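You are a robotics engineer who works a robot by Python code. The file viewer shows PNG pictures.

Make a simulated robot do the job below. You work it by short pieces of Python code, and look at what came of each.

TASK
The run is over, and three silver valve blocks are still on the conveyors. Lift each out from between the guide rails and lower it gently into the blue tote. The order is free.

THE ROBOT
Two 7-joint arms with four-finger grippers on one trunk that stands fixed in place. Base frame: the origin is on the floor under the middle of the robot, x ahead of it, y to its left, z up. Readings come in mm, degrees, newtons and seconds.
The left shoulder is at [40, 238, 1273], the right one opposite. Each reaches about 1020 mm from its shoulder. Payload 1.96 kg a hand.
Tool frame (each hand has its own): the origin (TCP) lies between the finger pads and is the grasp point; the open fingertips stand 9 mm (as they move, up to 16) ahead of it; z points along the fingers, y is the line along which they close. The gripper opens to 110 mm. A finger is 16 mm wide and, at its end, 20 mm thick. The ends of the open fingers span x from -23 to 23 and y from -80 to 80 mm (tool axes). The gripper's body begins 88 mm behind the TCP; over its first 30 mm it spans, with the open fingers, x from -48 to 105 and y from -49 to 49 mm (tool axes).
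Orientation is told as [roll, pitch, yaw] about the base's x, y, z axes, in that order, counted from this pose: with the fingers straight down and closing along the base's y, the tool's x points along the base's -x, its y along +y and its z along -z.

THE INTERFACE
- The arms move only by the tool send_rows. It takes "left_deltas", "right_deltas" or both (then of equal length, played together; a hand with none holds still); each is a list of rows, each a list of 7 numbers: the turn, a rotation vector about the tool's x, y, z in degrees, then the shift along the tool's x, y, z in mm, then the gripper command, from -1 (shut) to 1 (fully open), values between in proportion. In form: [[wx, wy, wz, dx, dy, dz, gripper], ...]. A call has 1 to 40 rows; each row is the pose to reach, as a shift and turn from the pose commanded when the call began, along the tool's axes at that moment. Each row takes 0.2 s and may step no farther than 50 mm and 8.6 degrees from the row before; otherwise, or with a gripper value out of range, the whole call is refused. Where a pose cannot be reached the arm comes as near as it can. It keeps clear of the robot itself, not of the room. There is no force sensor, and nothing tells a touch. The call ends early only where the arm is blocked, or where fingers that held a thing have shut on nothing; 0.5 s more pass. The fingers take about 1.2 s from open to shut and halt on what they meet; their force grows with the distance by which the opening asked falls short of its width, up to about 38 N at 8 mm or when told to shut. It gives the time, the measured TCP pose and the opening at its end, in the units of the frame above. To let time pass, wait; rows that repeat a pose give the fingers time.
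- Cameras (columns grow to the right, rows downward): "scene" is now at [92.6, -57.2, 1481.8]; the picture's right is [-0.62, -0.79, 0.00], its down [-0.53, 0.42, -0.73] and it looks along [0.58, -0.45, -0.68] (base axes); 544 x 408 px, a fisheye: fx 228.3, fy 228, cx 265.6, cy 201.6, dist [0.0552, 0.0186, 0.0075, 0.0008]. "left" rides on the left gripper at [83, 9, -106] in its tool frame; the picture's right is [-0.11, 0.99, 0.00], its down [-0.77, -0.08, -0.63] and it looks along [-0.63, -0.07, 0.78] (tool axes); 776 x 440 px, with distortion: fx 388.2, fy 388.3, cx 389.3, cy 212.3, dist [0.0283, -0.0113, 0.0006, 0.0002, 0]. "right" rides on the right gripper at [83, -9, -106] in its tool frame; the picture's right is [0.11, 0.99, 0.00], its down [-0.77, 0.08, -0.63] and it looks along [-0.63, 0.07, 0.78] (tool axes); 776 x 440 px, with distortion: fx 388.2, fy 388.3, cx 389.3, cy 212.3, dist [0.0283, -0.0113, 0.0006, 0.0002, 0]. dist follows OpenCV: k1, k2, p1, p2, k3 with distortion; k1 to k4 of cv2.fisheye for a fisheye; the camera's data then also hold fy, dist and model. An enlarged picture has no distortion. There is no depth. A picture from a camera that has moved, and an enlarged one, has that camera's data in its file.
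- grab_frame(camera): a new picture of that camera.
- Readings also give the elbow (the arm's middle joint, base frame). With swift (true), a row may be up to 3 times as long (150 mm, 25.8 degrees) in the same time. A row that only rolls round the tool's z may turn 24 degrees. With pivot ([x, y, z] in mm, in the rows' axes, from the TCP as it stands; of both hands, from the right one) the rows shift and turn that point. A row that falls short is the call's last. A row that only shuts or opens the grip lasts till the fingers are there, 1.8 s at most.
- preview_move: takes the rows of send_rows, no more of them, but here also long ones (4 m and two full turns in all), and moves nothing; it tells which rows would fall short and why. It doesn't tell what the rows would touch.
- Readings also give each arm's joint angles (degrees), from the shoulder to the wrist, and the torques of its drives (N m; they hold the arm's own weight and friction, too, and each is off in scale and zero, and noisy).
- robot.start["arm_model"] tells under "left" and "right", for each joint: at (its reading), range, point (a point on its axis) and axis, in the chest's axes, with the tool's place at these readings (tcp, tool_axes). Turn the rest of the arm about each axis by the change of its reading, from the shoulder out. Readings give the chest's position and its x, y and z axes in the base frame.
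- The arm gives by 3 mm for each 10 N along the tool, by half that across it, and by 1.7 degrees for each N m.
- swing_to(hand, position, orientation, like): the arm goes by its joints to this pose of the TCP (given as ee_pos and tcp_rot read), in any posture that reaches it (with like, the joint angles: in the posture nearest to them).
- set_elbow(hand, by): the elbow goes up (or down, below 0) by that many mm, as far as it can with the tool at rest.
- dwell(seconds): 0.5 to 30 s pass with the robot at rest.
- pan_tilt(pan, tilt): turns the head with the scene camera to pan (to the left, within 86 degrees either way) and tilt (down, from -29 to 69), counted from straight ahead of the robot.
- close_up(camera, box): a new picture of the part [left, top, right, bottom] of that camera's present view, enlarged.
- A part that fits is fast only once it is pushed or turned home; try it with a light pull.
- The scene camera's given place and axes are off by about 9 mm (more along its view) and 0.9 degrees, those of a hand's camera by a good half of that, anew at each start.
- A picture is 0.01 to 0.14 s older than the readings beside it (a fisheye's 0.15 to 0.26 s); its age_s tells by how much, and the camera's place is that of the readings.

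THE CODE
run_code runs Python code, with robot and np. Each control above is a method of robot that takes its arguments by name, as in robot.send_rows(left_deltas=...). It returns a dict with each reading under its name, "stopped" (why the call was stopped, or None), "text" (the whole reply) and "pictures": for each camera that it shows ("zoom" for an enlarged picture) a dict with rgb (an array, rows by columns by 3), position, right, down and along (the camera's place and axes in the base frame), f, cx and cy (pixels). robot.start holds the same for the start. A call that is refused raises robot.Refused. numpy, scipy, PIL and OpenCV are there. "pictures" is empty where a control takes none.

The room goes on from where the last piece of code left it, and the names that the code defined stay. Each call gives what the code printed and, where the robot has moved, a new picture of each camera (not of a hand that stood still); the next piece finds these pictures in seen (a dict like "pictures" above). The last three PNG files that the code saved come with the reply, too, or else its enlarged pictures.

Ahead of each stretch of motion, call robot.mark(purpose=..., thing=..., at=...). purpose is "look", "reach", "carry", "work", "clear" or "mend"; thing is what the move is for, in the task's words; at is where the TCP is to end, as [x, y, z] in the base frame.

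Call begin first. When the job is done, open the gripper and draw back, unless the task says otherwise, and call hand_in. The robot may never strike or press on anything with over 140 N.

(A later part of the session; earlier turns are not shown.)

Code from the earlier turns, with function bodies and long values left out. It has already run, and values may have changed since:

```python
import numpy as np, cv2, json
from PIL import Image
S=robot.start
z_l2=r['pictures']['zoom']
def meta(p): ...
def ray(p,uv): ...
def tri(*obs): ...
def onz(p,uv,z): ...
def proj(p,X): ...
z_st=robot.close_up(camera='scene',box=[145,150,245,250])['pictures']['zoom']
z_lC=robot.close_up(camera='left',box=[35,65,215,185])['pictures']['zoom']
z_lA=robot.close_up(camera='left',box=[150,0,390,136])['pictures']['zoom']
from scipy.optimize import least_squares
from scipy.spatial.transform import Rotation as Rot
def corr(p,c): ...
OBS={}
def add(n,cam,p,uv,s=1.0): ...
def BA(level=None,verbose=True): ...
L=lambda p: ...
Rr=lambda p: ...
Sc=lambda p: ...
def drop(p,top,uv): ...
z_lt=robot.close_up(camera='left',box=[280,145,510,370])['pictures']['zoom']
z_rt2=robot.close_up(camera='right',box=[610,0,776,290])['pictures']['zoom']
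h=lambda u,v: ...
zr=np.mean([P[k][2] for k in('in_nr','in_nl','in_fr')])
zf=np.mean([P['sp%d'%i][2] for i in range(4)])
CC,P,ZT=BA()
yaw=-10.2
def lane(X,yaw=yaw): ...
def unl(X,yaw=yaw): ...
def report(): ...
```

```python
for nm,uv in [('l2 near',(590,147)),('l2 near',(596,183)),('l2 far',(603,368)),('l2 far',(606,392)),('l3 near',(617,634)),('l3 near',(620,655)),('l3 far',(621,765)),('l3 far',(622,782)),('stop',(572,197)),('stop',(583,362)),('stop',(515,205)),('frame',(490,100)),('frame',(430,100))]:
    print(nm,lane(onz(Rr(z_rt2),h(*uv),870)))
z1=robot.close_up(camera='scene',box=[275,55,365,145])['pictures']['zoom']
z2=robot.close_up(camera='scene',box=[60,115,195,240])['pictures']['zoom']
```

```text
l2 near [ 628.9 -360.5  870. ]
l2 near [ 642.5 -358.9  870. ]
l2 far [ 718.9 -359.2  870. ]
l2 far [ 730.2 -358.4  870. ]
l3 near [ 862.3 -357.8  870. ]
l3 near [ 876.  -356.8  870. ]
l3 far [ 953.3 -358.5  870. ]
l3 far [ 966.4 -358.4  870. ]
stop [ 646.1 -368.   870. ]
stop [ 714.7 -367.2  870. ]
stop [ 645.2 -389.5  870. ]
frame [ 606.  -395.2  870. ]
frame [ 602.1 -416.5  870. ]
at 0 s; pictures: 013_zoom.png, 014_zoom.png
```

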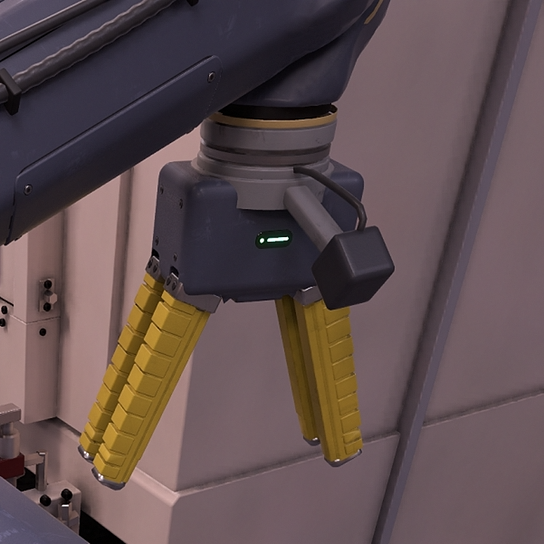

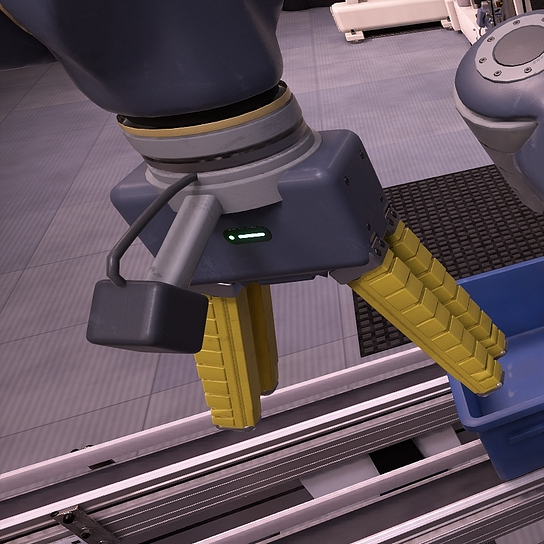

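```python
from scipy.spatial.transform import Slerp
R0=Rot.from_matrix(np.diag([-1.,1,-1]))
def rpy2R(rpy): return Rot.from_euler('xyz',rpy,degrees=True)*R0
CMD={s:[np.array(S[s+'_ee_pos'],float),rpy2R(S[s+'_tcp_rot']),1.0] for s in('left','right')}
def gw(w): return float(np.clip(w/55.-1,-1,1))
def curve(pts,rad):
    pts=[np.array(p,float) for p in pts];out=[pts[0]]
    for i in range(1,len(pts)-1):
        a,b,c=pts[i-1:i+2];r=rad[i-1]
        r=(r,r) if np.isscalar(r) else r
        p=b+(a-b)/np.linalg.norm(a-b)*r[0];q=b+(c-b)/np.linalg.norm(c-b)*r[1]
        out+=[(1-t)**2*p+2*t*(1-t)*b+t*t*q for t in np.linspace(0,1,30)]
    out.append(pts[-1]);out=np.array(out)
    s=np.r_[0,np.cumsum(np.linalg.norm(np.diff(out,axis=0),axis=1))]
    return out,s
def plan(side,pts,R1=None,g=None,rad=(),step=38,n=None,rspan=(0,1),gspan=(0,1),start=None,ramp=(0.3,0.35)):
    p0,Ra,g0=start or CMD[side]
    R1=Ra if R1 is None else R1;g=g0 if g is None else g
    c,s=curve([p0]+list(pts),rad)
    t=np.linspace(0,1,1001)
    v=np.sin(np.clip(t/ramp[0],0,1)*np.pi/2)*np.sin(np.clip((1-t)/ramp[1],0,1)*np.pi/2)
    v=v**1.3
    F=np.cumsum(v);F/=F[-1];pk=v.max()/v.mean()
    n=n or max(3,int(np.ceil(s[-1]*pk/step)))
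    f=np.interp(np.arange(1,n+1)/n,t,F)
    sl=Slerp([0,1],Rot.concatenate([Ra,R1]))
    sp=lambda x,a:float(np.clip((x-a[0])/(a[1]-a[0]),0,1))
    return [[np.array([np.interp(x*s[-1],s,c[:,k]) for k in range(3)]),sl(sp(x,rspan)),g0+(g-g0)*sp(x,gspan)] for x in f]
def rows(side,tr):
    p0,Ra,_=CMD[side]
    return [[float(x) for x in np.r_[np.degrees((Ra.inv()*R).as_rotvec()),Ra.inv().apply(p-p0),g]] for p,R,g in tr]
def show(r,sides):
    print('stopped',r['stopped'],'t',r['time'])
    for s in sides:
        print(s,'pos',r[s+'_ee_pos'],'lane',lane(r[s+'_ee_pos']),'cmd lane',lane(CMD[s][0]),'rot',r[s+'_tcp_rot'],'w',r[s+'_width'])
        print('   q',r[s+'_joint angles'],'tau',list(r[s+'_joint torques']),'elbow',r[s+'_elbow'])
def go(**trs):
    r=robot.send_rows(**{s+'_deltas':rows(s,t) for s,t in trs.items()})
    if r['stopped']: print(r['text'])
    for s,t in trs.items(): CMD[s]=list(t[-1])
    show(r,trs);return r
def prev(**trs):
    print(robot.preview_move(**{s+'_deltas':rows(s,t) for s,t in trs.items()})['text'])
RV=rpy2R([0,0,yaw])
W=lambda u,v,z:unl([u,v,z])
prev(right=[[W(449,-324.5,985),RV,1],[W(449,-324.5,890),RV,1],[W(449,-324.5,1060),RV,1],[W(776,-78,1060),RV,1],[W(776,-78,920),RV,1]])
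for ln in (0,6,10,14):
    RL=rpy2R([0,-ln,yaw]);print('lean',ln,RL.apply([0,0,1]))
    prev(right=[[W(449,-324.5,1060),RV,1],[W(776,-78,1060),RV,1],[W(449,-189,1000),RL,1],[W(449,-189,890),RL,1],[W(449,-189,1060),RL,1],[W(858,-78,1060),RL,1],[W(858,-78,920),RL,1]])
prev(left=[[W(449,-51,985),RV,1],[W(449,-51,890),RV,1],[W(449,-51,1060),RV,1],[W(692,-78,1060),RV,1],[W(692,-78,920),RV,1]])
```

```text
right hand would fall short: row 4, 5 (row 4: the arm would meet the other arm; short by 226.0 mm and 0.0 degrees; another posture of the arm reaches the last pose)
lean 0 [ 0.  0. -1.]
right hand would fall short: row 2, 3, 4, 5, 6, 7 (row 2: the arm would meet the other arm; short by 228.0 mm and 0.0 degrees; no clear posture reaches the last pose from here; it does with the tool turned by [17.0, -25.0, 0.0] degrees about the base axes)
lean 6 [ 0.1 -0.  -1. ]
right hand would fall short: row 2, 3, 4, 5, 6, 7 (row 2: the arm would meet the other arm; short by 228.0 mm and 0.0 degrees; another posture of the arm reaches the last pose)
lean 10 [ 0.2 -0.  -1. ]
right hand would fall short: row 2, 3, 4, 5, 6, 7 (row 2: the arm would meet the other arm; short by 228.0 mm and 0.0 degrees; another posture of the arm reaches the last pose)
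lean 14 [ 0.2 -0.  -1. ]
right hand would fall short: row 2, 3, 4, 5, 6, 7 (row 2: the arm would meet the other arm; short by 228.0 mm and 0.0 degrees; another posture of the arm reaches the last pose)
left hand would fall short: row 3, 4, 5 (row 3: the arm would meet the other arm; short by 5.0 mm and 0.0 degrees; another posture of the arm reaches the last pose)
at 0 s; pictures: scene
```

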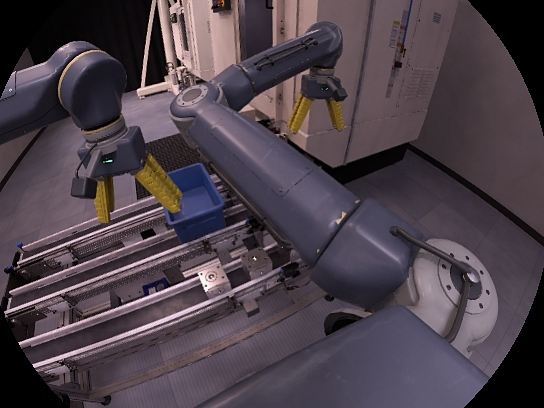

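```python
AM=S['arm_model'];CH=np.array([0,0,1273.4])
def fk(side,q):
    m=AM[side];R=np.eye(3);t=np.zeros(3);pts=[];axs=[]
    for a,p,ax,qq in zip(m['at'],m['point'],m['axis'],q):
        p=np.array(p);ax=np.array(ax)/np.linalg.norm(ax)
        pts.append(R@p+t+CH);axs.append(R@ax)
        Rj=Rot.from_rotvec(ax*np.radians(qq-a)).as_matrix()
        t=R@(p-Rj@p)+t;R=R@Rj
    return R@np.array(m['tcp'])+t+CH,Rot.from_matrix(R@np.array(m['tool_axes']).T),np.array(pts),np.array(axs)
def ik(side,p,R,q0,w=0.002):
    rg=np.array(AM[side]['range'])
    def f(q):
        a,b,_,_=fk(side,q);return np.r_[a-p,np.degrees((b*R.inv()).as_rotvec())*5,w*(q-q0)]
    s=least_squares(f,np.clip(q0,rg[:,0]+2.1,rg[:,1]-2.1),bounds=(rg[:,0]+2,rg[:,1]-2),max_nfev=60)
    return s.x,np.linalg.norm(s.fun[:6])
rng=np.random.default_rng(0)
def sols(side,p,R,n=40):
    rg=np.array(AM[side]['range']);out=[]
    for i in range(n):
        q,e=ik(side,p,R,rng.uniform(rg[:,0]+3,rg[:,1]-3))
        if e<0.5: out.append(q)
    out.sort(key=lambda q:(np.sign(q[5]),q[2]));return out
for nm,p in (('preC',W(449,-324.5,985)),('mid',W(776,-78,920))):
    print(nm)
    for q in sols('right',p,RV): print(q,fk('right',q)[2][3])
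```

```text
preC
[ 110.    75.2 -124.8  133.   109.6  -89.8   93.8] [ 177.  -659.3 1303.4]
[  46.6   74.6  -51.1  133.   118.7 -116.2  103.3] [ 157.7 -658.1 1190.7]
[  40.2   72.9  -43.1  133.   120.7 -120.7  105.2] [ 156.2 -654.7 1173.2]
[  26.1   65.1  -22.9  133.   130.6 -139.7  115.3] [ 154.4 -634.4 1109.3]
[  21.7   59.   -14.1  133.   143.8 -158.5  128.6] [ 156.8 -613.3 1066.9]
[-39.  142.8  -4.7 133.   96.9 -28.5  78.6] [ 286.4 -508.2 1525. ]
[-38.7 137.3  -0.8 133.   98.  -36.3  80.5] [ 269.1 -538.5 1506.5]
[-41.7 121.   14.1 133.  102.4 -60.4  86. ] [ 220.2 -613.4 1427.5]
[113.6 -16.8 129.1 133.  -69.9 -60.6 -83.1] [ 443.3 -134.8 1426.8]
[125.9  -3.7 145.  133.  -80.1 -34.4 -92. ] [ 414.4 -228.7 1511.4]
[125.9  -3.7 145.  133.  -80.1 -34.4 -92. ] [ 414.4 -228.7 1511.4]
[  64.3   77.   -72.   133.  -133.3  107.6 -148.9] [ 161.9 -662.3 1226.1]
[ -39.3  145.    -6.2  133.   -96.2   25.3 -115.1] [ 293.7 -495.  1531.5]
[ -39.1  143.1   -4.9  133.   -97.4   28.1 -115.8] [ 287.5 -506.3 1526.1]
[ -39.   130.4    4.7  133.  -104.5   46.4 -121.4] [ 247.5 -573.5 1477.1]
[ -44.   117.3   19.1  133.  -112.5   66.3 -128.7] [ 209.9 -626.7 1404.5]
[118.2 -12.8 134.9 133.   79.3  51.7  66.4] [ 435.7 -163.2 1459.5]
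[120.1 -10.9 137.2 133.   80.   47.9  67.3] [ 431.8 -176.5 1472.4]
[124.   -6.3 142.4 133.   81.5  39.1  69.3] [ 421.  -209.8 1499.1]
[125.9  -3.7 145.  133.   82.3  34.4  70.4] [ 414.3 -228.7 1511.5]
[125.9  -3.7 145.  133.   82.3  34.4  70.4] [ 414.3 -228.7 1511.5]
mid
[  92.7   19.9 -121.2   57.9  131.6  -78.2   65.5] [ 466.  -362.4 1276.2]
[  90.8   20.9 -116.3   57.9  128.4  -81.3   67.4] [ 464.2 -368.2 1264.7]
[  88.9   21.6 -111.5   57.9  125.5  -84.2   69.1] [ 462.3 -372.9 1253.4]
[  84.6   22.8 -100.9   57.9  119.6  -91.1   72.5] [ 458.  -380.  1227.3]
[ 80.9  23.2 -92.2  57.9 115.3 -96.7  74.8] [ 454.2 -382.3 1205.8]
[  56.3    6.5  -18.9   57.9   77.6 -143.9   80.3] [ 423.9 -278.1 1054.5]
[  55.     0.7   -6.    57.9   65.8 -147.8   75.3] [ 421.2 -240.3 1046.3]
[  55.5   -8.2   13.2   57.9   41.3 -145.3   61.1] [ 420.2 -182.4 1051.4]
[  57.4  -13.4   25.3   57.9   23.7 -139.6   49.9] [ 421.4 -149.5 1064.7]
[  59.9  -17.5   36.1   57.9    8.2 -133.1   40.2] [ 423.5 -124.  1081.8]
[ 100.   -17.5  144.    57.9 -113.5  -65.6    5.7] [ 466.  -124.  1321.8]
[  97.8   16.  -136.2   57.9  -75.3   69.4 -159.8] [ 470.9 -338.1 1308.7]
[  94.7   18.6 -126.7   57.9  -86.5   74.9 -158.8] [ 467.9 -354.7 1288.7]
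[  94.2   19.  -125.4   57.9  -88.    75.7 -158.7] [ 467.5 -356.6 1285.8]
[  93.3   19.6 -122.7   57.9  -91.    77.3 -158.7] [ 466.6 -360.4 1279.8]
[ 58.7  11.7 -31.3  57.9 162.  137.4 158. ] [ 427.8 -311.  1070.4]
[ 56.2   6.5 -18.8  57.9 143.5 144.  146.2] [ 423.9 -277.9 1054.4]
[ 55.9   5.4 -16.4  57.9 140.  145.  144. ] [ 423.2 -271.  1052.1]
[ 58.1 -14.7  28.6  57.9  94.3 137.8 122.2] [ 421.9 -141.1 1069.4]
[ 63.2 -21.   47.2  57.9  84.4 125.9 122.4] [ 426.5 -102.4 1103.1]
[ 63.2 -21.   47.2  57.9  84.4 125.9 122.4] [ 426.5 -102.4 1103.1]
[ 63.2 -21.   47.2  57.9  84.4 125.9 122.4] [ 426.5 -102.4 1103.1]
[ 63.2 -21.   47.2  57.9  84.4 125.9 122.4] [ 426.5 -102.4 1103.1]
[ 96.8 -21.  132.8  57.9  40.3  71.6 143.8] [ 461.5 -102.4 1300.7]
[ 96.8 -21.  132.8  57.9  40.3  71.6 143.8] [ 461.5 -102.4 1300.7]
at 0 s; pictures: none, as the robot has not moved
```

```python
RL=rpy2R([0,-10,yaw])
def seq(v,u,R): return [[W(449,v,985),R,1],[W(449,v,890),R,1],[W(449,v,990),R,1],[W(560,(v-78)/2,1060),R,1],[W(u,-78,1060),R,1],[W(u,-78,920),R,1],[W(u,-78,1030),R,1]]
full=seq(-324.5,776,RV)+seq(-189,858,RL)+seq(-51,692,RV)
for lp in ([444,120,1229],[444,200,1229],[420,300,1200]):
    print('left aside',lp)
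    prev(right=full,left=[[np.array(lp,float),CMD['left'][1],1]]*len(full))
print('left waits at A')
for zl in (890,960):
    t=seq(-324.5,776,RV);prev(right=t,left=[[W(449,-51,zl),RV,1]]*len(t))
    t=seq(-324.5,858,RL);prev(right=t,left=[[W(449,-51,zl),RV,1]]*len(t))
r=robot.preview_move(right_deltas=rows('right',seq(-324.5,776,RV)[:2]));print(r.keys(),r['text'])
```

```text
left aside [444, 120, 1229]
right hand would fall short: row 4, 5, 6, 7, 8, 9, 10, 11, 12, 13, 14, 15, 16, 17, 18, 19, 20, 21 (row 4: the arm would meet the robot's body; short by 55.0 mm and 0.0 degrees; another posture of the arm reaches the last pose)
left aside [444, 200, 1229]
right hand would fall short: row 4, 5, 6, 7, 8, 9, 10, 11, 12, 13, 14, 15, 16, 17, 18, 19, 20, 21 (row 4: the arm would meet the robot's body; short by 55.0 mm and 0.0 degrees; another posture of the arm reaches the last pose)
left aside [420, 300, 1200]
left hand would fall short: row 1, 2, 3, 4, 5, 6 (row 1: joint 7 at its end (1 is at the shoulder); short by 10.0 mm and 0.0 degrees; another posture of the arm reaches the last pose)
right hand would fall short: row 4, 5, 6, 7, 8, 9, 10, 11, 12, 13, 14, 15, 16, 17, 18, 19, 20, 21 (row 4: the arm would meet the robot's body; short by 55.0 mm and 0.0 degrees; another posture of the arm reaches the last pose)
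left waits at A
right hand would fall short: row 4, 5, 6, 7 (row 4: the arm would meet the robot's body; short by 55.0 mm and 0.0 degrees; another posture of the arm reaches the last pose)
right hand would fall short: row 4, 5, 6, 7 (row 4: the arm would meet the robot's body; short by 62.0 mm and 0.0 degrees; another posture of the arm reaches the last pose)
right hand would fall short: row 4, 5, 6, 7 (row 4: the arm would meet the robot's body; short by 55.0 mm and 0.0 degrees; another posture of the arm reaches the last pose)
right hand would fall short: row 4, 5, 6, 7 (row 4: the arm would meet the robot's body; short by 63.0 mm and 0.0 degrees; another posture of the arm reaches the last pose)
dict_keys(['stopped', 'text', 'every row is in reach', 'pictures']) every row is in reach
at 0 s; pictures: scene
```

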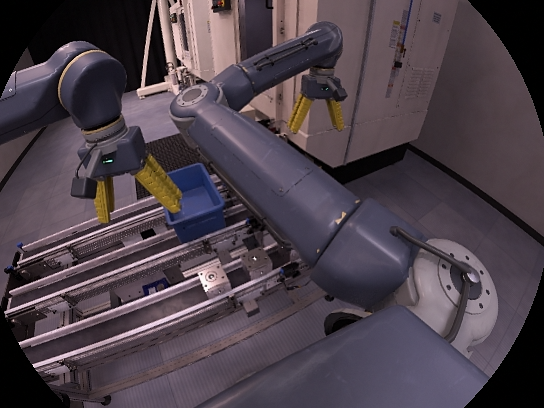

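```python
q0=np.array(S['right_joint angles'])
def dev(side,qa,qb):
    Ps=[fk(side,qa+(qb-qa)*t) for t in np.linspace(0,1,21)]
    a,b=Ps[0][0],Ps[-1][0];d=(b-a)
    dv=[np.linalg.norm(p[0]-a-d*np.clip((p[0]-a)@d/(d@d),0,1)) for p in Ps]
    tilt=[np.degrees(np.arccos(-p[1].apply([0,0,1])[2])) for p in Ps]
    return max(dv),min(p[0][2] for p in Ps),max(tilt),Ps[10][0]
for p in (W(449,-324.5,1000),):
    for q in sols('right',p,RV,120):
        e=fk('right',q)[2][3]
        if e[1]<-500 and e[2]<1400: print(q,e,*[np.round(x) for x in dev('right',q0,q)])
```

```text
[ 128.5   70.9 -145.   133.4  109.6  -81.5   90.9] [ 184.3 -650.2 1353.7] 803.0 1000.0 130.0 [ 131. -135. 1827.]
[ 121.3   73.5 -135.5  133.4  111.   -86.9   92.6] [ 178.4 -656.1 1330. ] 784.0 1000.0 133.0 [ 147. -168. 1833.]
[ 114.7   75.1 -127.4  133.4  112.1  -90.7   93.9] [ 174.7 -659.2 1313.3] 767.0 1000.0 136.0 [ 160. -197. 1835.]
[ 113.9   75.2 -126.5  133.4  112.2  -91.1   94. ] [ 174.4 -659.5 1311.6] 765.0 1000.0 137.0 [ 162. -200. 1835.]
[ 105.8   76.5 -116.8  133.4  113.3  -94.8   95.3] [ 171.1 -661.7 1295. ] 743.0 1000.0 140.0 [ 179. -234. 1834.]
[  95.3   77.4 -104.7  133.4  114.6  -98.9   96.8] [ 168.1 -663.1 1277. ] 714.0 1000.0 144.0 [ 201. -276. 1829.]
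[  57.    76.2  -60.7  133.4  120.  -113.7  102.7] [ 160.6 -661.2 1214.3] 596.0 1000.0 160.0 [ 277. -427. 1776.]
[  53.7   75.7  -56.8  133.4  120.7 -115.4  103.4] [ 160.2 -660.4 1207.6] 585.0 1000.0 161.0 [ 284. -440. 1768.]
[  51.6   75.4  -54.3  133.4  121.2 -116.6  103.9] [ 159.9 -659.7 1202.9] 578.0 1000.0 162.0 [ 288. -449. 1763.]
[  49.7   75.   -52.   133.4  121.7 -117.7  104.5] [ 159.6 -659.  1198.5] 571.0 1000.0 163.0 [ 292. -456. 1759.]
[  45.    73.9  -46.3  133.4  123.  -120.7  105.9] [ 159.  -656.9 1186.8] 555.0 1000.0 165.0 [ 301. -474. 1747.]
[  42.8   73.3  -43.4  133.4  123.8 -122.4  106.7] [ 158.8 -655.6 1180.4] 546.0 1000.0 166.0 [ 305. -482. 1741.]
[  39.8   72.3  -39.6  133.4  125.  -125.   108. ] [ 158.5 -653.5 1171.1] 535.0 1000.0 167.0 [ 312. -494. 1733.]
[  26.8   63.7  -20.   133.4  137.9 -147.1  121.4] [ 160.5 -630.2 1103.6] 481.0 1000.0 173.0 [ 353. -538. 1684.]
[ 128.5   70.9 -145.   133.4 -117.    81.5 -135.8] [ 184.2 -650.2 1353.7] 591.0 1000.0 46.0 [ 152. -145. 1511.]
[ 128.5   70.9 -145.   133.4 -117.    81.5 -135.8] [ 184.2 -650.2 1353.7] 591.0 1000.0 46.0 [ 152. -145. 1511.]
[ 123.8   72.8 -138.7  133.4 -118.8   85.3 -137.4] [ 180.  -654.5 1337.3] 578.0 1000.0 46.0 [ 157. -160. 1511.]
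[ 119.9   73.9 -133.8  133.4 -120.1   87.8 -138.5] [ 177.4 -656.9 1326.2] 568.0 1000.0 47.0 [ 160. -171. 1510.]
[ 107.6   76.3 -118.9  133.4 -123.4   94.1 -141.5] [ 171.7 -661.3 1298.5] 539.0 1000.0 49.0 [ 171. -201. 1506.]
[ 104.4   76.6 -115.2  133.4 -124.1   95.4 -142.1] [ 170.6 -662.  1292.5] 531.0 1000.0 49.0 [ 174. -208. 1504.]
[  83.    77.7  -90.6  133.4 -128.6  103.4 -146.3] [ 165.2 -663.7 1257.8] 483.0 1000.0 55.0 [ 192. -251. 1488.]
[  81.8   77.7  -89.2  133.4 -128.8  103.8 -146.5] [ 164.9 -663.7 1255.8] 481.0 1000.0 55.0 [ 193. -254. 1487.]
[  78.4   77.7  -85.4  133.4 -129.5  105.  -147.2] [ 164.2 -663.7 1250.7] 473.0 1000.0 56.0 [ 196. -260. 1484.]
[  55.4   76.   -58.8  133.4 -135.5  114.6 -152.8] [ 160.3 -660.8 1211.1] 421.0 1000.0 63.0 [ 213. -304. 1454.]
[  48.1   74.7  -50.1  133.4 -138.2  118.7 -155.4] [ 159.3 -658.4 1194.9] 403.0 1000.0 65.0 [ 218. -317. 1441.]
[  45.7   74.1  -47.1  133.4 -139.3  120.3 -156.5] [ 159.  -657.3 1188.7] 397.0 1000.0 66.0 [ 220. -322. 1437.]
[  39.1   72.1  -38.7  133.4 -143.2  125.6 -160.2] [ 158.4 -653.  1168.8] 380.0 1000.0 68.0 [ 224. -334. 1422.]
[  33.9   69.6  -31.5  133.4 -147.8  131.7 -164.6] [ 158.4 -647.1 1147.9] 365.0 1000.0 69.0 [ 229. -343. 1408.]
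[ -49.3  110.2   32.   133.4 -116.1   79.6 -134.9] [ 186.5 -647.6 1362.3] 402.0 1000.0 100.0 [ 187. -436. 1407.]
[ -50.9  109.4   34.2  133.4 -116.8   81.1 -135.6] [ 184.7 -649.6 1355.8] 401.0 1000.0 100.0 [ 185. -439. 1403.]
at 0 s; pictures: none, as the robot has not moved
```

```python
print('machine corner',onz(S['pictures']['right'],(377,199),100),onz(S['pictures']['right'],(230,220),100))
from scipy.optimize import minimize
def fkb(side,Q):
    m=AM[side];N=len(Q);R=np.tile(np.eye(3),(N,1,1));t=np.zeros((N,3));pts=[]
    for j in range(7):
        p=np.array(m['point'][j]);ax=np.array(m['axis'][j]);ax=ax/np.linalg.norm(ax)
        pts.append(R@p+t+CH)
        K=np.array([[0,-ax[2],ax[1]],[ax[2],0,-ax[0]],[-ax[1],ax[0],0]]);a=np.radians(Q[:,j]-m['at'][j])[:,None,None]
        Rj=np.eye(3)+np.sin(a)*K+(1-np.cos(a))*(K@K)
        t=np.einsum('nij,nj->ni',R,p-Rj@p)+t;R=R@Rj
    return R@np.array(m['tcp'])+t+CH,R@np.array(m['tool_axes']).T,np.stack(pts,1)
pC=W(449,-324.5,1000);pS=CMD['right'][0]
def segdev(T,a,b):
    d=b-a;return np.linalg.norm(T-a-np.clip((T-a)@d/(d@d),0,1)[:,None]*d,axis=1)
tt=np.linspace(0,1,13)[:,None]
def ev(qv,qe):
    Q=np.r_[q0+(qv-q0)*tt,qv+(qe-qv)*tt];T,Rm,J=fkb('right',Q)
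    ln=np.linalg.norm(np.diff(T,axis=0),axis=1).sum()
    rot=np.degrees(np.arccos(np.clip((np.einsum('nij,nij->n',Rm[1:],Rm[:-1])-1)/2,-1,1))).sum()
    return dict(len=ln,dev=segdev(T,pS,pC).max(),d1=segdev(T[:13],T[0],T[12]).max(),d2=segdev(T[13:],T[13],T[-1]).max(),rot=rot,tilt=np.degrees(np.arccos(np.clip(-Rm[:,2,2],-1,1))).max(),ez=J[:,3,2].min(),tz=T[:,2].min(),wy=max(J[:,5,1].max(),T[:,1].max()),wz=J[:,5,2].min())
def cost(qv,qe):
    e=ev(qv,qe);return e['len']+1.0*e['rot']+5*max(0,1050-e['ez'])+5*max(0,998-e['tz'])+5*max(0,e['wy']+300)+5*max(0,max(e['d1'],e['d2'])-170)
rg=np.array(AM['right']['range'])+[6,-6];rg[1,0]=-7
best=[]
for qs in ([57,76,-60,133,120,-114,103],[57,76,-60,133,-135,114,-152],[40,72,-39,133,-143,125,-160]):
    qe,_=ik('right',pC,RV,np.array(qs,float))
    rs=[]
    for i in range(10):
        x0=np.clip((q0+qe)/2+rng.normal(0,40,7),rg[:,0],rg[:,1])
        s=minimize(cost,x0,args=(qe,),bounds=rg,method='L-BFGS-B',options=dict(maxiter=60,eps=1e-2))
        rs.append((s.fun,s.x))
    rs.sort(key=lambda a:a[0])
    for f,x in rs[:2]:
        print(round(f),x,qe,{k:round(v) for k,v in ev(x,qe).items()},fk('right',x)[0],fk('right',x)[2][3]);best.append((f,x,qe))
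```

```text
machine corner [1249.4 -881.5  100. ] [ 1136.3 -1488.5   100. ]
1707 [ 54.3  18.5 -23.7  37.7  -4.1 129.3  60.9] [  56.6   76.2  -60.3  133.4  120.1 -113.9  102.8] {'len': 1339, 'dev': 397, 'd1': 170, 'd2': 170, 'rot': 368, 'tilt': 173, 'ez': 1051, 'tz': 1000, 'wy': -300, 'wz': 1012} [ 698.3 -436.1 1230.3] [ 402.  -366.  1050.7]
1721 [  6.  105.6 -53.8 106.7  14.  158.   -2.1] [  56.6   76.2  -60.3  133.4  120.1 -113.9  102.8] {'len': 1282, 'dev': 342, 'd1': 170, 'd2': 170, 'rot': 379, 'tilt': 174, 'ez': 1121, 'tz': 986, 'wy': -358, 'wz': 1104} [ 358.2 -630.2 1316.2] [  49.7 -671.7 1368.1]
1064 [  30.8   53.2   14.9  138.   -85.   158.  -118.3] [  56.7   76.2  -60.3  133.4 -135.   113.9 -152.4] {'len': 927, 'dev': 340, 'd1': 170, 'd2': 68, 'rot': 137, 'tilt': 59, 'ez': 1060, 'tz': 1000, 'wy': -303, 'wz': 1228} [ 176.2 -339.7 1213.8] [ 199.7 -597.8 1068.1]
1065 [  29.1   52.1   11.7  133.1  -80.6  158.  -122.5] [  56.7   76.2  -60.3  133.4 -135.   113.9 -152.4] {'len': 919, 'dev': 331, 'd1': 170, 'd2': 72, 'rot': 146, 'tilt': 64, 'ez': 1050, 'tz': 1000, 'wy': -301, 'wz': 1228} [ 184.3 -347.7 1225.1] [ 198.1 -591.6 1056.3]
1050 [  33.4   48.4   18.1  138.   -86.5  158.  -120.6] [  39.6   72.2  -39.3  133.4 -142.9  125.2 -159.9] {'len': 910, 'dev': 334, 'd1': 169, 'd2': 65, 'rot': 140, 'tilt': 59, 'ez': 1050, 'tz': 1000, 'wy': -301, 'wz': 1228} [ 187.2 -330.2 1215.5] [ 223.8 -576.1 1051.9]
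1052 [  35.2   48.5   16.5  138.   -81.9  158.  -120.2] [  39.6   72.2  -39.3  133.4 -142.9  125.2 -159.9] {'len': 916, 'dev': 337, 'd1': 164, 'd2': 70, 'rot': 136, 'tilt': 58, 'ez': 1056, 'tz': 1000, 'wy': -300, 'wz': 1228} [ 175.5 -336.1 1223.9] [ 230.8 -576.  1057.8]
at 0 s; pictures: none, as the robot has not moved
```

```python
import time
tt=np.linspace(0,1,9)[:,None]
def ev2(V,qe):
    Qs=[q0]+list(V.reshape(-1,7))+[qe]
    Q=np.concatenate([a+(b-a)*tt for a,b in zip(Qs[:-1],Qs[1:])]);T,Rm,J=fkb('right',Q)
    ln=np.linalg.norm(np.diff(T,axis=0),axis=1).sum()
    rot=np.degrees(np.sqrt(((Rm[1:]-Rm[:-1])**2).sum((1,2))/2+1e-12)).sum()
    d=max(segdev(T[i*9:i*9+9],T[i*9],T[i*9+8]).max() for i in range(len(Qs)-1))
    jt=sum(np.linalg.norm(b-a) for a,b in zip(Qs[:-1],Qs[1:]))
    return dict(len=ln,dev=segdev(T,pS,pC).max(),d=d,rot=rot,jt=jt,tilt=np.degrees(np.arccos(np.clip(-Rm[:,2,2],-1,1))).max(),ez=J[:,3,2].min(),tz=T[:,2].min(),wy=max(J[:,5,1].max(),T[:,1].max()),wz=J[:,5,2].min(),tx=T[:,0].min())
def cost2(V,qe):
    e=ev2(V,qe);return e['len']+2.0*e['rot']+0.5*e['jt']+5*max(0,1050-e['ez'])+5*max(0,998-e['tz'])+5*max(0,1080-e['wz'])+5*max(0,e['wy']+320)+5*max(0,e['d']-150)
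t0=time.time();best=[]
for qs in ([57,76,-60,133,120,-114,103],[45,74,-47,133,-139,120,-156]):
    qe,_=ik('right',pC,RV,np.array(qs,float));rs=[]
    for i in range(14):
        if time.time()-t0>50: break
        x0=np.r_[np.clip(q0+(qe-q0)/3+rng.normal(0,45,7),rg[:,0],rg[:,1]),np.clip(q0+(qe-q0)*2/3+rng.normal(0,45,7),rg[:,0],rg[:,1])]
        s=minimize(cost2,x0,args=(qe,),bounds=np.r_[rg,rg],method='L-BFGS-B',options=dict(maxiter=70,eps=1e-2,maxfun=2000))
        rs.append((s.fun,s.x))
    rs.sort(key=lambda a:a[0])
    for f,x in rs[:2]:
        print(round(f),x.reshape(2,7),qe,{k:round(v) for k,v in ev2(x,qe).items()})
        for v in x.reshape(2,7): a=fk('right',v);print('   tcp',a[0],'z',a[1].apply([0,0,1]),'elbow',a[2][3],'wrist',a[2][5])
        best.append((f,x,qe))
```

```text
1946 [[ 56.2  23.9  -8.5  50.3 -26.3 158.   44.4]
 [ 16.9  76.2 -23.   97.3  16.7  45.3  69.5]] [  56.6   76.2  -60.3  133.4  120.1 -113.9  102.8] {'len': 956, 'dev': 212, 'd': 127, 'rot': 377, 'jt': 473, 'tilt': 155, 'ez': 1050, 'tz': 998, 'wy': -382, 'wz': 1122, 'tx': 384}
   tcp [ 567.2 -528.3 1295.6] z [-0.7 -0.2  0.7] elbow [ 396.1 -413.2 1074.7] wrist [ 728.  -479.5 1141.9]
   tcp [ 600.2 -478.9 1223.1] z [0.7 0.6 0.4] elbow [ 103.5 -664.9 1168.9] wrist [ 444.4 -622.  1138.4]
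1994 [[ 57.1  28.9 -22.9  62.4  32.7 131.6  61.3]
 [ -3.4  86.2   0.6 122.7  99.1 -53.1  81.1]] [  56.6   76.2  -60.3  133.4  120.1 -113.9  102.8] {'len': 1024, 'dev': 228, 'd': 140, 'rot': 372, 'jt': 449, 'tilt': 155, 'ez': 1050, 'tz': 998, 'wy': -393, 'wz': 1153, 'tx': 384}
   tcp [ 615.8 -593.1 1318.4] z [-0.4 -0.7  0.6] elbow [ 387.  -441.1 1085.3] wrist [ 715.7 -433.7 1189.8]
   tcp [ 512.4 -437.7 1074.6] z [ 0.6  0.4 -0.7] elbow [  71.3 -679.9 1242.8] wrist [ 378.4 -522.8 1238. ]
1131 [[  83.8   -7.    36.4  138.   -38.8  158.   -17.9]
 [  57.2   68.3  -15.2  138.   -97.4  158.  -138.6]] [  45.6   74.1  -47.   133.4 -139.3  120.3 -156.5] {'len': 799, 'dev': 344, 'd': 61, 'rot': 80, 'jt': 347, 'tilt': 33, 'ez': 1173, 'tz': 1000, 'wy': -320, 'wz': 1228, 'tx': 174}
   tcp [ 221.6 -351.2 1264.4] z [-0.3  0.1 -0.9] elbow [ 481.9 -203.9 1252.4] wrist [ 292.2 -382.3 1478.8]
   tcp [ 214.1 -348.2 1230.3] z [-0.4  0.2 -0.9] elbow [ 201.6 -646.3 1207.3] wrist [ 314.1 -405.1 1426.9]
1131 [[  83.8   -7.    36.5  138.   -39.2  158.   -18. ]
 [  57.    68.1  -14.8  138.   -97.2  158.  -138.3]] [  45.6   74.1  -47.   133.4 -139.3  120.3 -156.5] {'len': 798, 'dev': 344, 'd': 60, 'rot': 80, 'jt': 347, 'tilt': 33, 'ez': 1172, 'tz': 1000, 'wy': -320, 'wz': 1228, 'tx': 174}
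   tcp [ 221.1 -350.2 1264.5] z [-0.3  0.1 -0.9] elbow [ 481.9 -203.9 1252.3] wrist [ 292.2 -382.6 1478.4]
   tcp [ 213.7 -347.8 1230.6] z [-0.4  0.3 -0.9] elbow [ 202.4 -645.7 1206. ] wrist [ 314.  -405.3 1426.8]
at 0 s; pictures: none, as the robot has not moved
```

```python
def P3(x,y,z): return np.array([x,y,z],float)
lw=[np.array([444,160,1229.]),CMD['left'][1],1]
for ln in (0,10,16,22):
  R_=rpy2R([0,-ln,yaw])
  for via in ([(600,-420),(760,-380)],[(650,-480),(820,-420)],[(600,-380),(750,-320)]):
    u=858 if ln else 776
    t=[[W(449,-324.5,985),R_,1],[W(449,-324.5,890),R_,1],[W(449,-324.5,990),R_,1]]+[[P3(*via[0],1040),R_,1],[P3(via[1][0]-(0 if ln else 50),via[1][1],1060),R_,1],[W(u,-78,1060),R_,1],[W(u,-78,920),R_,1]]
    print(ln,via,end=' ');prev(right=t,left=[lw]*len(t))
```

```text
0 [(600, -420), (760, -380)] every row is in reach
0 [(650, -480), (820, -420)] every row is in reach
0 [(600, -380), (750, -320)] every row is in reach
10 [(600, -420), (760, -380)] every row is in reach
10 [(650, -480), (820, -420)] every row is in reach
10 [(600, -380), (750, -320)] every row is in reach
16 [(600, -420), (760, -380)] every row is in reach
16 [(650, -480), (820, -420)] every row is in reach
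16 [(600, -380), (750, -320)] every row is in reach
22 [(600, -420), (760, -380)] right hand would fall short: row 1, 3 (row 1: joint 4 at its end (1 is at the shoulder); short by 23.0 mm and 2.0 degrees; another posture of the arm reaches the last pose)
22 [(650, -480), (820, -420)] right hand would fall short: row 1, 3, 6 (row 1: joint 4 at its end (1 is at the shoulder); short by 23.0 mm and 2.0 degrees; another posture of the arm reaches the last pose)
22 [(600, -380), (750, -320)] right hand would fall short: row 1, 3 (row 1: joint 4 at its end (1 is at the shoulder); short by 23.0 mm and 2.0 degrees; another posture of the arm reaches the last pose)
at 0 s; pictures: scene
```

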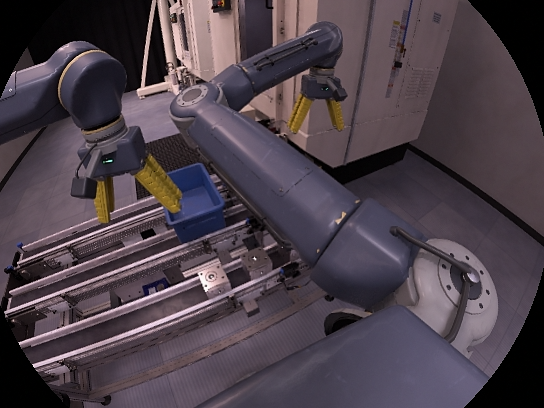

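```python
def seqR(v,u,R_,via): return [[W(449,v,985),R_,1],[W(449,v,890),R_,1],[W(449,v,970),R_,1]]+[[P3(*x),R_,1] for x in via]+[[W(u,-78,1060),R_,1],[W(u,-78,920),R_,1],[W(u,-78,1030),R_,1]]
viaC=[(560,-370,1040),(700,-300,1060)]
for nm,l in (('stay',CMD['left']),('aside',lw),('preA',[W(449,-51,985),RV,1]),('atA',[W(449,-51,890),RV,1])):
    for u,R_ in ((776,RV),(858,RL)):
        t=seqR(-324.5,u,R_,viaC);print(nm,u,end=' ');prev(right=t,left=[l]*len(t))
lw2=[np.array([444,200,1229.]),CMD['left'][1],1]
for ln in (-10,0,10):
    R_=rpy2R([0,-ln,yaw])
    t=seqR(-324.5,858,RL,viaC)+[[W(560,-170,1030),R_,1],[W(449,-189,960),R_,1],[W(449,-189,890),R_,1]];print('then B',ln,end=' ');prev(right=t,left=[lw2]*len(t))
    t=[[W(449,-324.5,985),R_,1],[W(449,-189,950),R_,1],[W(449,-189,890),R_,1]];print('B first',ln,end=' ');prev(right=t,left=[lw2]*len(t))
rw=[P3(600,-560,1100),RL,1]
for nm,R_ in (('flip17',rpy2R([0,-17,yaw])*Rot.from_euler('z',180,degrees=True)),('17',rpy2R([0,-17,yaw]))):
  for sg in (1,-1):
    Rm=CMD['left'][1]*Rot.from_euler('z',sg*90 if nm=='flip17' else 0,degrees=True)
    t=[[W(449,-100,1100),Rm,1],[W(449,-189,985),R_,1],[W(449,-189,890),R_,1],[W(449,-189,1000),R_,1],[W(560,-150,1060),R_,1],[W(772,-75,1060),R_,1],[W(772,-75,920),R_,1]]
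    print('left B',nm,sg,end=' ');prev(left=[CMD['left']]+t,right=[rw]*(len(t)+1))
t=[[W(449,-51,985),RV,1],[W(449,-51,890),RV,1],[W(449,-51,1000),RV,1],[W(560,-60,1060),RV,1],[W(690,-75,1060),RV,1],[W(690,-75,920),RV,1]]
print('left A',end=' ');prev(left=[CMD['left']]+t,right=[rw]*(len(t)+1))
```

```text
stay 776 right hand would fall short: row 5, 6, 7, 8 (row 5: the arm would meet the other arm; short by 49.0 mm and 0.0 degrees; another posture of the arm reaches the last pose)
stay 858 right hand would fall short: row 5, 6, 7, 8 (row 5: the arm would meet the other arm; short by 76.0 mm and 0.0 degrees; another posture of the arm reaches the last pose)
aside 776 every row is in reach
aside 858 every row is in reach
preA 776 right hand would fall short: row 7 (row 7: the arm would meet the other arm; short by 45.0 mm and 0.0 degrees; another posture of the arm reaches the last pose)
preA 858 right hand would fall short: row 7, 8 (row 7: the arm would meet the other arm; short by 105.0 mm and 0.0 degrees; another posture of the arm reaches the last pose)
atA 776 left hand would fall short: row 1 (row 1: the arm would meet the other arm; short by 243.0 mm and 11.0 degrees; another posture of the arm reaches the last pose)
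atA 858 every row is in reach
then B -10 right hand would fall short: row 9, 10, 11 (row 9: the arm would meet the robot's body; short by 131.0 mm and 9.0 degrees; another posture of the arm reaches the last pose)
B first -10 right hand would fall short: row 2, 3 (row 2: the arm would meet the robot's body; short by 39.0 mm and 0.0 degrees; another posture of the arm reaches the last pose)
then B 0 right hand would fall short: row 9, 10, 11 (row 9: the arm would meet the robot's body; short by 172.0 mm and 5.0 degrees; another posture of the arm reaches the last pose)
B first 0 right hand would fall short: row 2, 3 (row 2: the arm would meet the robot's body; short by 48.0 mm and 0.0 degrees; another posture of the arm reaches the last pose)
then B 10 right hand would fall short: row 9, 10, 11 (row 9: the arm would meet the robot's body; short by 198.0 mm and 0.0 degrees; another posture of the arm reaches the last pose)
B first 10 right hand would fall short: row 2, 3 (row 2: the arm would meet the robot's body; short by 58.0 mm and 0.0 degrees; another posture of the arm reaches the last pose)
left B flip17 1 left hand would fall short: row 2, 3, 4, 5, 6, 7, 8 (row 2: joint 7 at its end (1 is at the shoulder); short by 112.0 mm and 55.0 degrees; no clear posture reaches the last pose from here; it does with the tool turned by [-5.0, -30.0, 0.0] degrees about the base axes)
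left B flip17 -1 left hand would fall short: row 2, 3, 4, 5, 6, 7, 8 (row 2: the arm would meet the other arm; short by 81.0 mm and 39.0 degrees; no clear posture reaches the last pose from here; it does with the tool turned by [-5.0, -30.0, 0.0] degrees about the base axes)
left B 17 1 left hand would fall short: row 2, 3, 4, 5, 6, 7, 8 (row 2: the arm would meet the other arm; short by 79.0 mm and 0.0 degrees; no clear posture reaches the last pose from here; it does with the tool turned by [-5.0, -30.0, 0.0] degrees about the base axes)
left B 17 -1 left hand would fall short: row 2, 3, 4, 5, 6, 7, 8 (row 2: the arm would meet the other arm; short by 79.0 mm and 0.0 degrees; no clear posture reaches the last pose from here; it does with the tool turned by [-5.0, -30.0, 0.0] degrees about the base axes)
left A left hand would fall short: row 5, 6, 7 (row 5: the arm would meet the other arm; short by 111.0 mm and 0.0 degrees; another posture of the arm reaches the last pose)
at 0 s; pictures: scene
```

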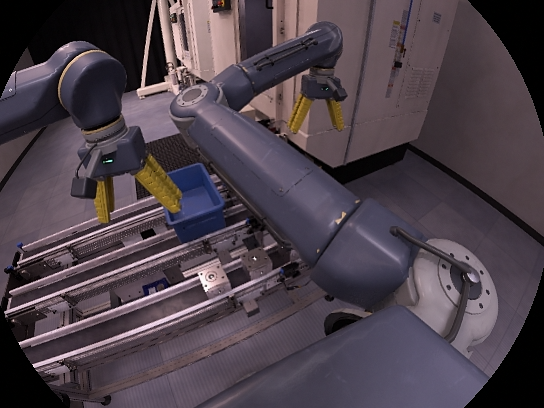

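```python
def evs(qa,qb,side='right'):
    Q=qa+(qb-qa)*np.linspace(0,1,25)[:,None];T,Rm,J=fkb(side,Q)
    ln=np.linalg.norm(np.diff(T,axis=0),axis=1).sum()
    rot=np.degrees(np.sqrt(((Rm[1:]-Rm[:-1])**2).sum((1,2))/2+1e-12)).sum()
    return {k:round(v) for k,v in dict(len=ln,st=np.linalg.norm(T[-1]-T[0]),dev=segdev(T,T[0],T[-1]).max(),rot=rot,tilt=np.degrees(np.arccos(np.clip(-Rm[:,2,2],-1,1))).max(),ez=J[:,3,2].min(),tz=T[:,2].min(),wy=max(J[:,5,1].max(),T[:,1].max()),wz=J[:,5,2].min()).items()}
def ik3(side,p,R,q3,qs):
    rg=np.array(AM[side]['range'])
    def f(q):
        a,b,_,_=fk(side,q);return np.r_[a-p,np.degrees((b*R.inv()).as_rotvec())*5,q[2]-q3]
    s=least_squares(f,np.clip(qs,rg[:,0]+2.1,rg[:,1]-2.1),bounds=(rg[:,0]+2,rg[:,1]-2),max_nfev=80)
    return s.x,np.linalg.norm(s.fun)
print('a) start -> preC, wrist flipped')
for z in (1000,1050):
  for q3 in (120,130,140):
    q,e=ik3('right',W(449,-324.5,z),RV,q3,np.array([120,-10,135,133,-75,-50,-88.]));print(z,q,round(e,1),evs(q0,q))
print('b) over tote -> preB')
ends=[]
for q3 in (-35,-60,-100):
    ends.append(ik3('right',W(449,-189,1000),RV,q3,np.array([57,60,-60,133,120,-114,90.]))[0])
    ends.append(ik3('right',W(449,-189,1000),RV,q3,np.array([57,60,-60,133,-135,114,-152.]))[0])
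for br,qs in (('ii',[70,-15,60,58,-30,-120,30.]),('i',[70,-15,60,58,70,120,120.])):
  for q3 in (25,45,90,135):
    qa,e=ik3('right',W(776,-78,1040),RV,q3,np.array(qs));print(br,qa,round(e,1))
    for qb in ends:
        d=evs(qa,qb)
        if d['dev']<260: print('    ',qb,d)
```

```text
a) start -> preC, wrist flipped
1000 [109.5 -21.  121.2 133.3 -67.9 -71.1 -78.1] 1.3 {'len': 867, 'st': 279, 'dev': 257, 'rot': 379, 'tilt': 84, 'ez': 1338, 'tz': 1000, 'wy': -399, 'wz': 1228}
1000 [116.8 -16.1 130.  133.4 -73.5 -58.2 -82.5] 0.0 {'len': 846, 'st': 279, 'dev': 264, 'rot': 379, 'tilt': 80, 'ez': 1338, 'tz': 1000, 'wy': -399, 'wz': 1228}
1000 [124.8  -8.4 140.  133.4 -80.5 -42.2 -87. ] 0.0 {'len': 829, 'st': 279, 'dev': 280, 'rot': 380, 'tilt': 76, 'ez': 1338, 'tz': 1000, 'wy': -399, 'wz': 1228}
1050 [117.7 -21.  121.  133.8 -77.8 -68.4 -74.8] 1.1 {'len': 872, 'st': 241, 'dev': 270, 'rot': 379, 'tilt': 84, 'ez': 1338, 'tz': 1050, 'wy': -399, 'wz': 1278}
1050 [125.2 -16.  130.  133.8 -84.7 -55.5 -76.9] 0.0 {'len': 856, 'st': 241, 'dev': 277, 'rot': 379, 'tilt': 80, 'ez': 1338, 'tz': 1050, 'wy': -399, 'wz': 1278}
1050 [133.2  -8.2 140.  133.8 -94.7 -39.8 -77. ] 0.0 {'len': 851, 'st': 241, 'dev': 292, 'rot': 379, 'tilt': 77, 'ez': 1338, 'tz': 1050, 'wy': -399, 'wz': 1278}
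b) over tote -> preB
ii [  66.6  -16.2   29.9   61.4   33.5 -162.    63.6] 5.6
     [  45.9   47.6  -41.6  135.2  149.9 -162.   154.8] {'len': 580, 'st': 350, 'dev': 165, 'rot': 84, 'tilt': 35, 'ez': 1056, 'tz': 1000, 'wy': -213, 'wz': 1227}
     [  59.2   53.9  -60.   135.2  129.6 -133.3  134.7] {'len': 696, 'st': 349, 'dev': 215, 'rot': 100, 'tilt': 44, 'ez': 1110, 'tz': 1000, 'wy': -213, 'wz': 1228}
ii [  70.5  -21.    43.4   61.4    7.3 -147.6   45. ] 1.9
     [  45.9   47.6  -41.6  135.2  149.9 -162.   154.8] {'len': 675, 'st': 348, 'dev': 214, 'rot': 104, 'tilt': 42, 'ez': 1060, 'tz': 1000, 'wy': -215, 'wz': 1227}
ii [  89.5  -21.    90.    46.5  -52.2 -114.7   22.7] 32.7
ii [ 108.6  -21.   136.6   61.4 -104.5  -79.1    7.4] 1.9
i [ 66.6 -16.3  30.   61.4  68.6 162.   98.8] 5.6
i [ 70.5 -21.   43.4  61.5  67.6 147.6 105.3] 1.9
i [ 89.5 -21.   90.   46.5  51.8 114.7 126.7] 32.8
i [108.6 -21.  136.6  61.4  30.6  79.1 142.5] 1.9
at 0 s; pictures: none, as the robot has not moved
```

```python
FL=Rot.from_euler('z',180,degrees=True)
def RF(ln): return rpy2R([0,-ln,yaw])*FL
for rw in ([P3(450,-750,1100),RL,1],[P3(560,-680,1080),RL,1]):
  print(rw[0])
  for u,ln in ((690,0),(690,5),(690,10),(772,14),(772,18),(772,22),(772,26)):
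    R_=RF(ln)
    t=[CMD['left'],[W(449,0,1100),rpy2R([0,0,70]),1],[W(449,-51,985),R_,1],[W(449,-51,890),R_,1],[W(449,-51,1000),R_,1],[W(560,-60,1060),R_,1],[W(u,-75,1060),R_,1],[W(u,-75,920),R_,1]]
    wr=W(u,-75,920)-R_.apply([0,0,228]);print(u,ln,round(np.linalg.norm(wr-[40,238,1273])),end=' ');prev(left=t,right=[rw]*len(t))
```

```text
[ 450. -750. 1100.]
690 0 772 left hand would fall short: row 3, 4, 5, 6, 7, 8 (row 3: joint 7 at its end (1 is at the shoulder); short by 58.0 mm and 118.0 degrees; another posture of the arm reaches the last pose)
690 5 754 left hand would fall short: row 3, 4, 5, 6, 7, 8 (row 3: joint 7 at its end (1 is at the shoulder); short by 56.0 mm and 116.0 degrees; another posture of the arm reaches the last pose)
690 10 737 left hand would fall short: row 3, 4, 5, 6, 7, 8 (row 3: joint 7 at its end (1 is at the shoulder); short by 55.0 mm and 114.0 degrees; another posture of the arm reaches the last pose)
772 14 797 left hand would fall short: row 3, 4, 5, 6, 7, 8 (row 3: joint 7 at its end (1 is at the shoulder); short by 53.0 mm and 111.0 degrees; no clear posture reaches the last pose from here; it does with the tool turned by [-5.0, -30.0, 0.0] degrees about the base axes)
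772 18 784 left hand would fall short: row 3, 4, 5, 6, 7, 8 (row 3: joint 7 at its end (1 is at the shoulder); short by 53.0 mm and 110.0 degrees; another posture of the arm reaches the last pose)
772 22 772 left hand would fall short: row 3, 4, 5, 6, 7, 8 (row 3: joint 7 at its end (1 is at the shoulder); short by 53.0 mm and 107.0 degrees; another posture of the arm reaches the last pose)
772 26 760 left hand would fall short: row 3, 4, 5, 6, 7, 8 (row 3: joint 7 at its end (1 is at the shoulder); short by 51.0 mm and 105.0 degrees; another posture of the arm reaches the last pose)
[ 560. -680. 1080.]
690 0 772 left hand would fall short: row 3, 4, 5, 6, 7, 8 (row 3: joint 7 at its end (1 is at the shoulder); short by 58.0 mm and 118.0 degrees; another posture of the arm reaches the last pose)
690 5 754 left hand would fall short: row 3, 4, 5, 6, 7, 8 (row 3: joint 7 at its end (1 is at the shoulder); short by 56.0 mm and 116.0 degrees; another posture of the arm reaches the last pose)
690 10 737 left hand would fall short: row 3, 4, 5, 6, 7, 8 (row 3: joint 7 at its end (1 is at the shoulder); short by 55.0 mm and 114.0 degrees; another posture of the arm reaches the last pose)
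772 14 797 left hand would fall short: row 3, 4, 5, 6, 7, 8 (row 3: joint 7 at its end (1 is at the shoulder); short by 53.0 mm and 111.0 degrees; no clear posture reaches the last pose from here; it does with the tool turned by [-5.0, -30.0, 0.0] degrees about the base axes)
772 18 784 left hand would fall short: row 3, 4, 5, 6, 7, 8 (row 3: joint 7 at its end (1 is at the shoulder); short by 53.0 mm and 110.0 degrees; another posture of the arm reaches the last pose)
772 22 772 left hand would fall short: row 3, 4, 5, 6, 7, 8 (row 3: joint 7 at its end (1 is at the shoulder); short by 53.0 mm and 107.0 degrees; another posture of the arm reaches the last pose)
772 26 760 left hand would fall short: row 3, 4, 5, 6, 7, 8 (row 3: joint 7 at its end (1 is at the shoulder); short by 51.0 mm and 105.0 degrees; another posture of the arm reaches the last pose)
at 0 s; pictures: scene
```

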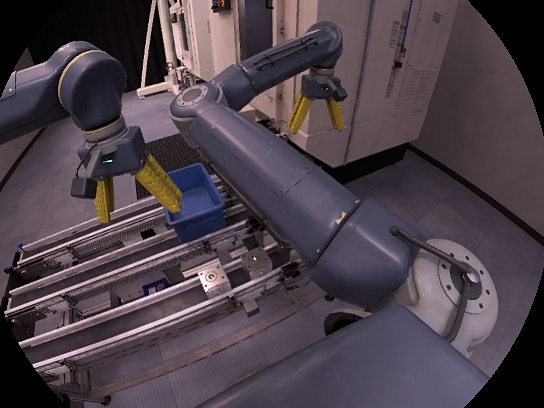

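```python
def rows(side,tr):
    p0,Ra,_=CMD[side];out=[];last=np.zeros(3)
    for p,R,g in tr:
        w=np.degrees((Ra.inv()*R).as_rotvec());a=np.linalg.norm(w)
        if a>1e-6:
            w2=w/a*(a-360)
            if np.linalg.norm(w2-last)<np.linalg.norm(w-last): w=w2
        last=w;out.append([float(x) for x in np.r_[w,Ra.inv().apply(p-p0),g]])
    return out
RC=rpy2R([0,-9,yaw])
rw=[P3(560,-680,1080),RC,1]
for v,u,ln in ((-51,772,20),(-51,772,23),(-189,690,4),(-189,690,10)):
    R_=RF(ln)
    t=[CMD['left'],[W(449,0,1100),rpy2R([0,0,70]),1],[W(449,v,985),R_,1],[W(449,v,890),R_,1],[W(449,v,1000),R_,1],[W(560,(v-75)/2,1060),R_,1],[W(u,-75,1060),R_,1],[W(u,-75,920),R_,1]]
    print(v,u,ln,end=' ');prev(left=t,right=[rw]*len(t))
car=plan('right',[W(449,-324.5,1060),P3(690,-310,1060),W(858,-78,1060),W(858,-78,920)],rad=[(110,110),(80,80),(30,30)],start=[W(449,-324.5,890),RC,1],n=30)
for y in (60,100,140):
    t=[[W(449,-324.5,985),RC,1],[W(449,-324.5,890),RC,1]]+car
    print(y,end=' ');prev(right=t,left=[[P3(444,y,1229),CMD['left'][1],1]]*len(t))
```

```text
-51 772 20 every row is in reach
-51 772 23 every row is in reach
-189 690 4 left hand would fall short: row 3, 4, 5, 6 (row 3: the arm would meet the other arm; short by 43.0 mm and 20.0 degrees; another posture of the arm reaches the last pose)
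-189 690 10 left hand would fall short: row 3, 4, 5, 6 (row 3: the arm would meet the other arm; short by 44.0 mm and 20.0 degrees; another posture of the arm reaches the last pose)
60 left hand would fall short: row 1 (row 1: the arm would meet the other arm; short by 28.0 mm and 0.0 degrees; another posture of the arm reaches the last pose)
100 every row is in reach
140 every row is in reach
at 0 s; pictures: scene
```

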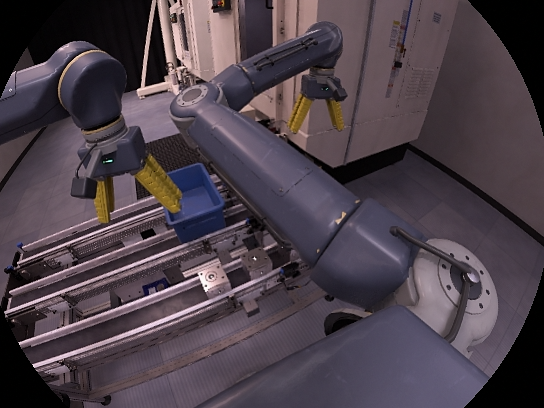

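```python
tr=plan('right',[W(447,-324.5,1030),W(447,-324.5,975)],R1=RC,rad=[(90,50)],rspan=(0,.85))
tl=plan('left',[P3(444,125,1229)],n=len(tr),ramp=(0.2,0.5))
pv=robot.preview_move(right_deltas=rows('right',tr),left_deltas=rows('left',tl));print(len(tr),pv['text'])
if pv['text'].startswith('every'):
    robot.mark(purpose='reach',thing='silver valve block at the end of the lane',at=list(map(float,tr[-1][0])))
    r=go(right=tr,left=tl)
```

```text
12 every row is in reach
stopped None t 4.1
right pos [382.8, -400.8, 973.2] lane [ 447.7 -326.7  973.2] cmd lane [ 447.  -324.5  975. ] rot [-0.2, -9.2, -10.5] w 110.2
   q [112.0, -15.5, 130.3, 138.8, 94.4, 64.9, 47.1] tau [26.96, 1.09, -6.03, -1.46, 0.01, 0.39, -0.2] elbow [450.2, -146.0, 1415.3]
left pos [445.8, 125.0, 1228.7] lane [ 416.6  202.  1228.7] cmd lane [ 414.8  201.7 1229. ] rot [-0.2, 0.0, -26.6] w 110.0
   q [116.4, 35.0, -92.5, 119.9, -100.3, 109.7, -157.5] tau [25.53, -2.76, 9.93, -4.59, 0.01, 0.11, 0.06] elbow [384.1, 465.8, 1439.7]
at 4 s; pictures: scene, right, left
```

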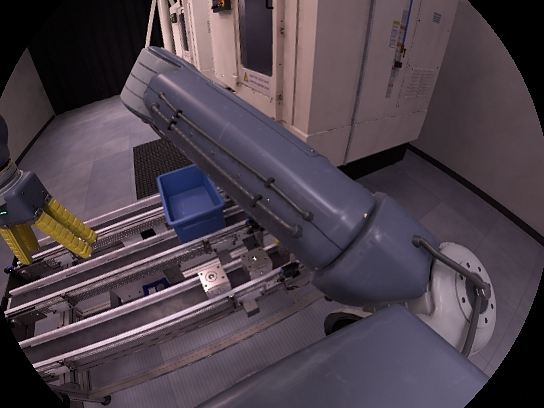

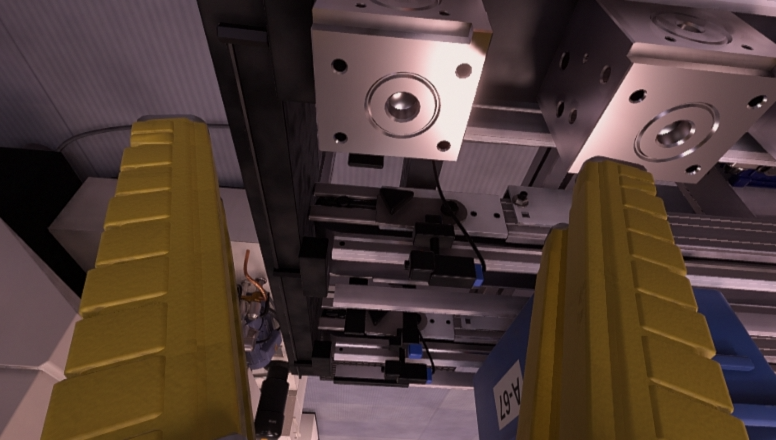

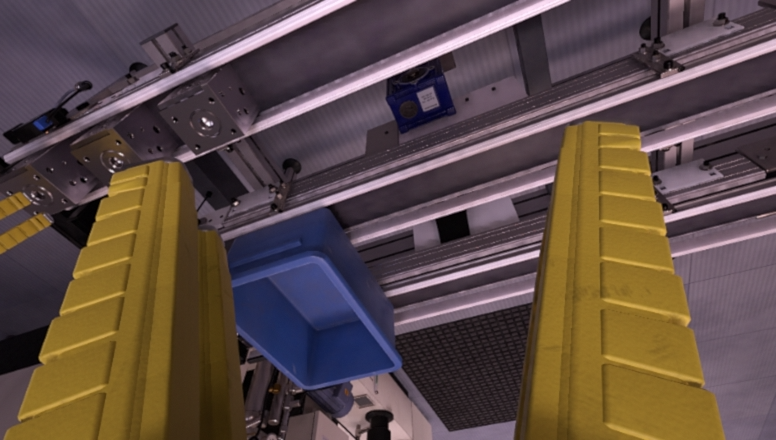

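```python
s1=dict(seen)
z_r3=robot.close_up(camera='right',box=[190,0,560,210])['pictures']['zoom']
z_r4=robot.close_up(camera='right',box=[250,170,600,390])['pictures']['zoom']
z_l3=robot.close_up(camera='left',box=[0,60,280,240])['pictures']['zoom']
for k in ('C_nl','C_nr','C_fl','C_fr'): print(k,proj(Rr(z_r3),P[k]))
for k in ('B_nl','B_nr','B_fl','B_fr'): print(k,proj(Rr(s1['right']),P[k]))
for k in ('h1','h2','sens1','sens2'): print(k,proj(Rr(z_r4),P[k]))
for k in P:
    if k[1]=='_': print(k,proj(L(z_l3),P[k]))
```

```text
C_nl [[571.4 175.9]]
C_nr [[304.3 166.9]]
C_fl [[529.3 331.5]]
C_fr [[306.7 314.5]]
B_nl [[760.3 114.1]]
B_nr [[639.9 108.9]]
B_fl [[694. 181.]]
B_fr [[596.6 172.4]]
h1 [[534.1 105.8]]
h2 [[486.6 101.7]]
sens1 [[497.8 233.9]]
sens2 [[369.4 381.7]]
A_fl [[596.2 177.8]]
A_fr [[509.5 215.5]]
A_nr [[454.9 150.2]]
A_nl [[542.  102.1]]
B_fl [[379.7 271.6]]
B_fr [[303.  303.1]]
B_nr [[244.  245.8]]
B_nl [[319.3 205.4]]
C_nl [[124.8 290.4]]
C_nr [[ 60.8 327.5]]
C_fl [[191.9 348.2]]
C_fr [[124.8 377.8]]
at 4 s; pictures: 090_zoom.png, 091_zoom.png, 092_zoom.png
```

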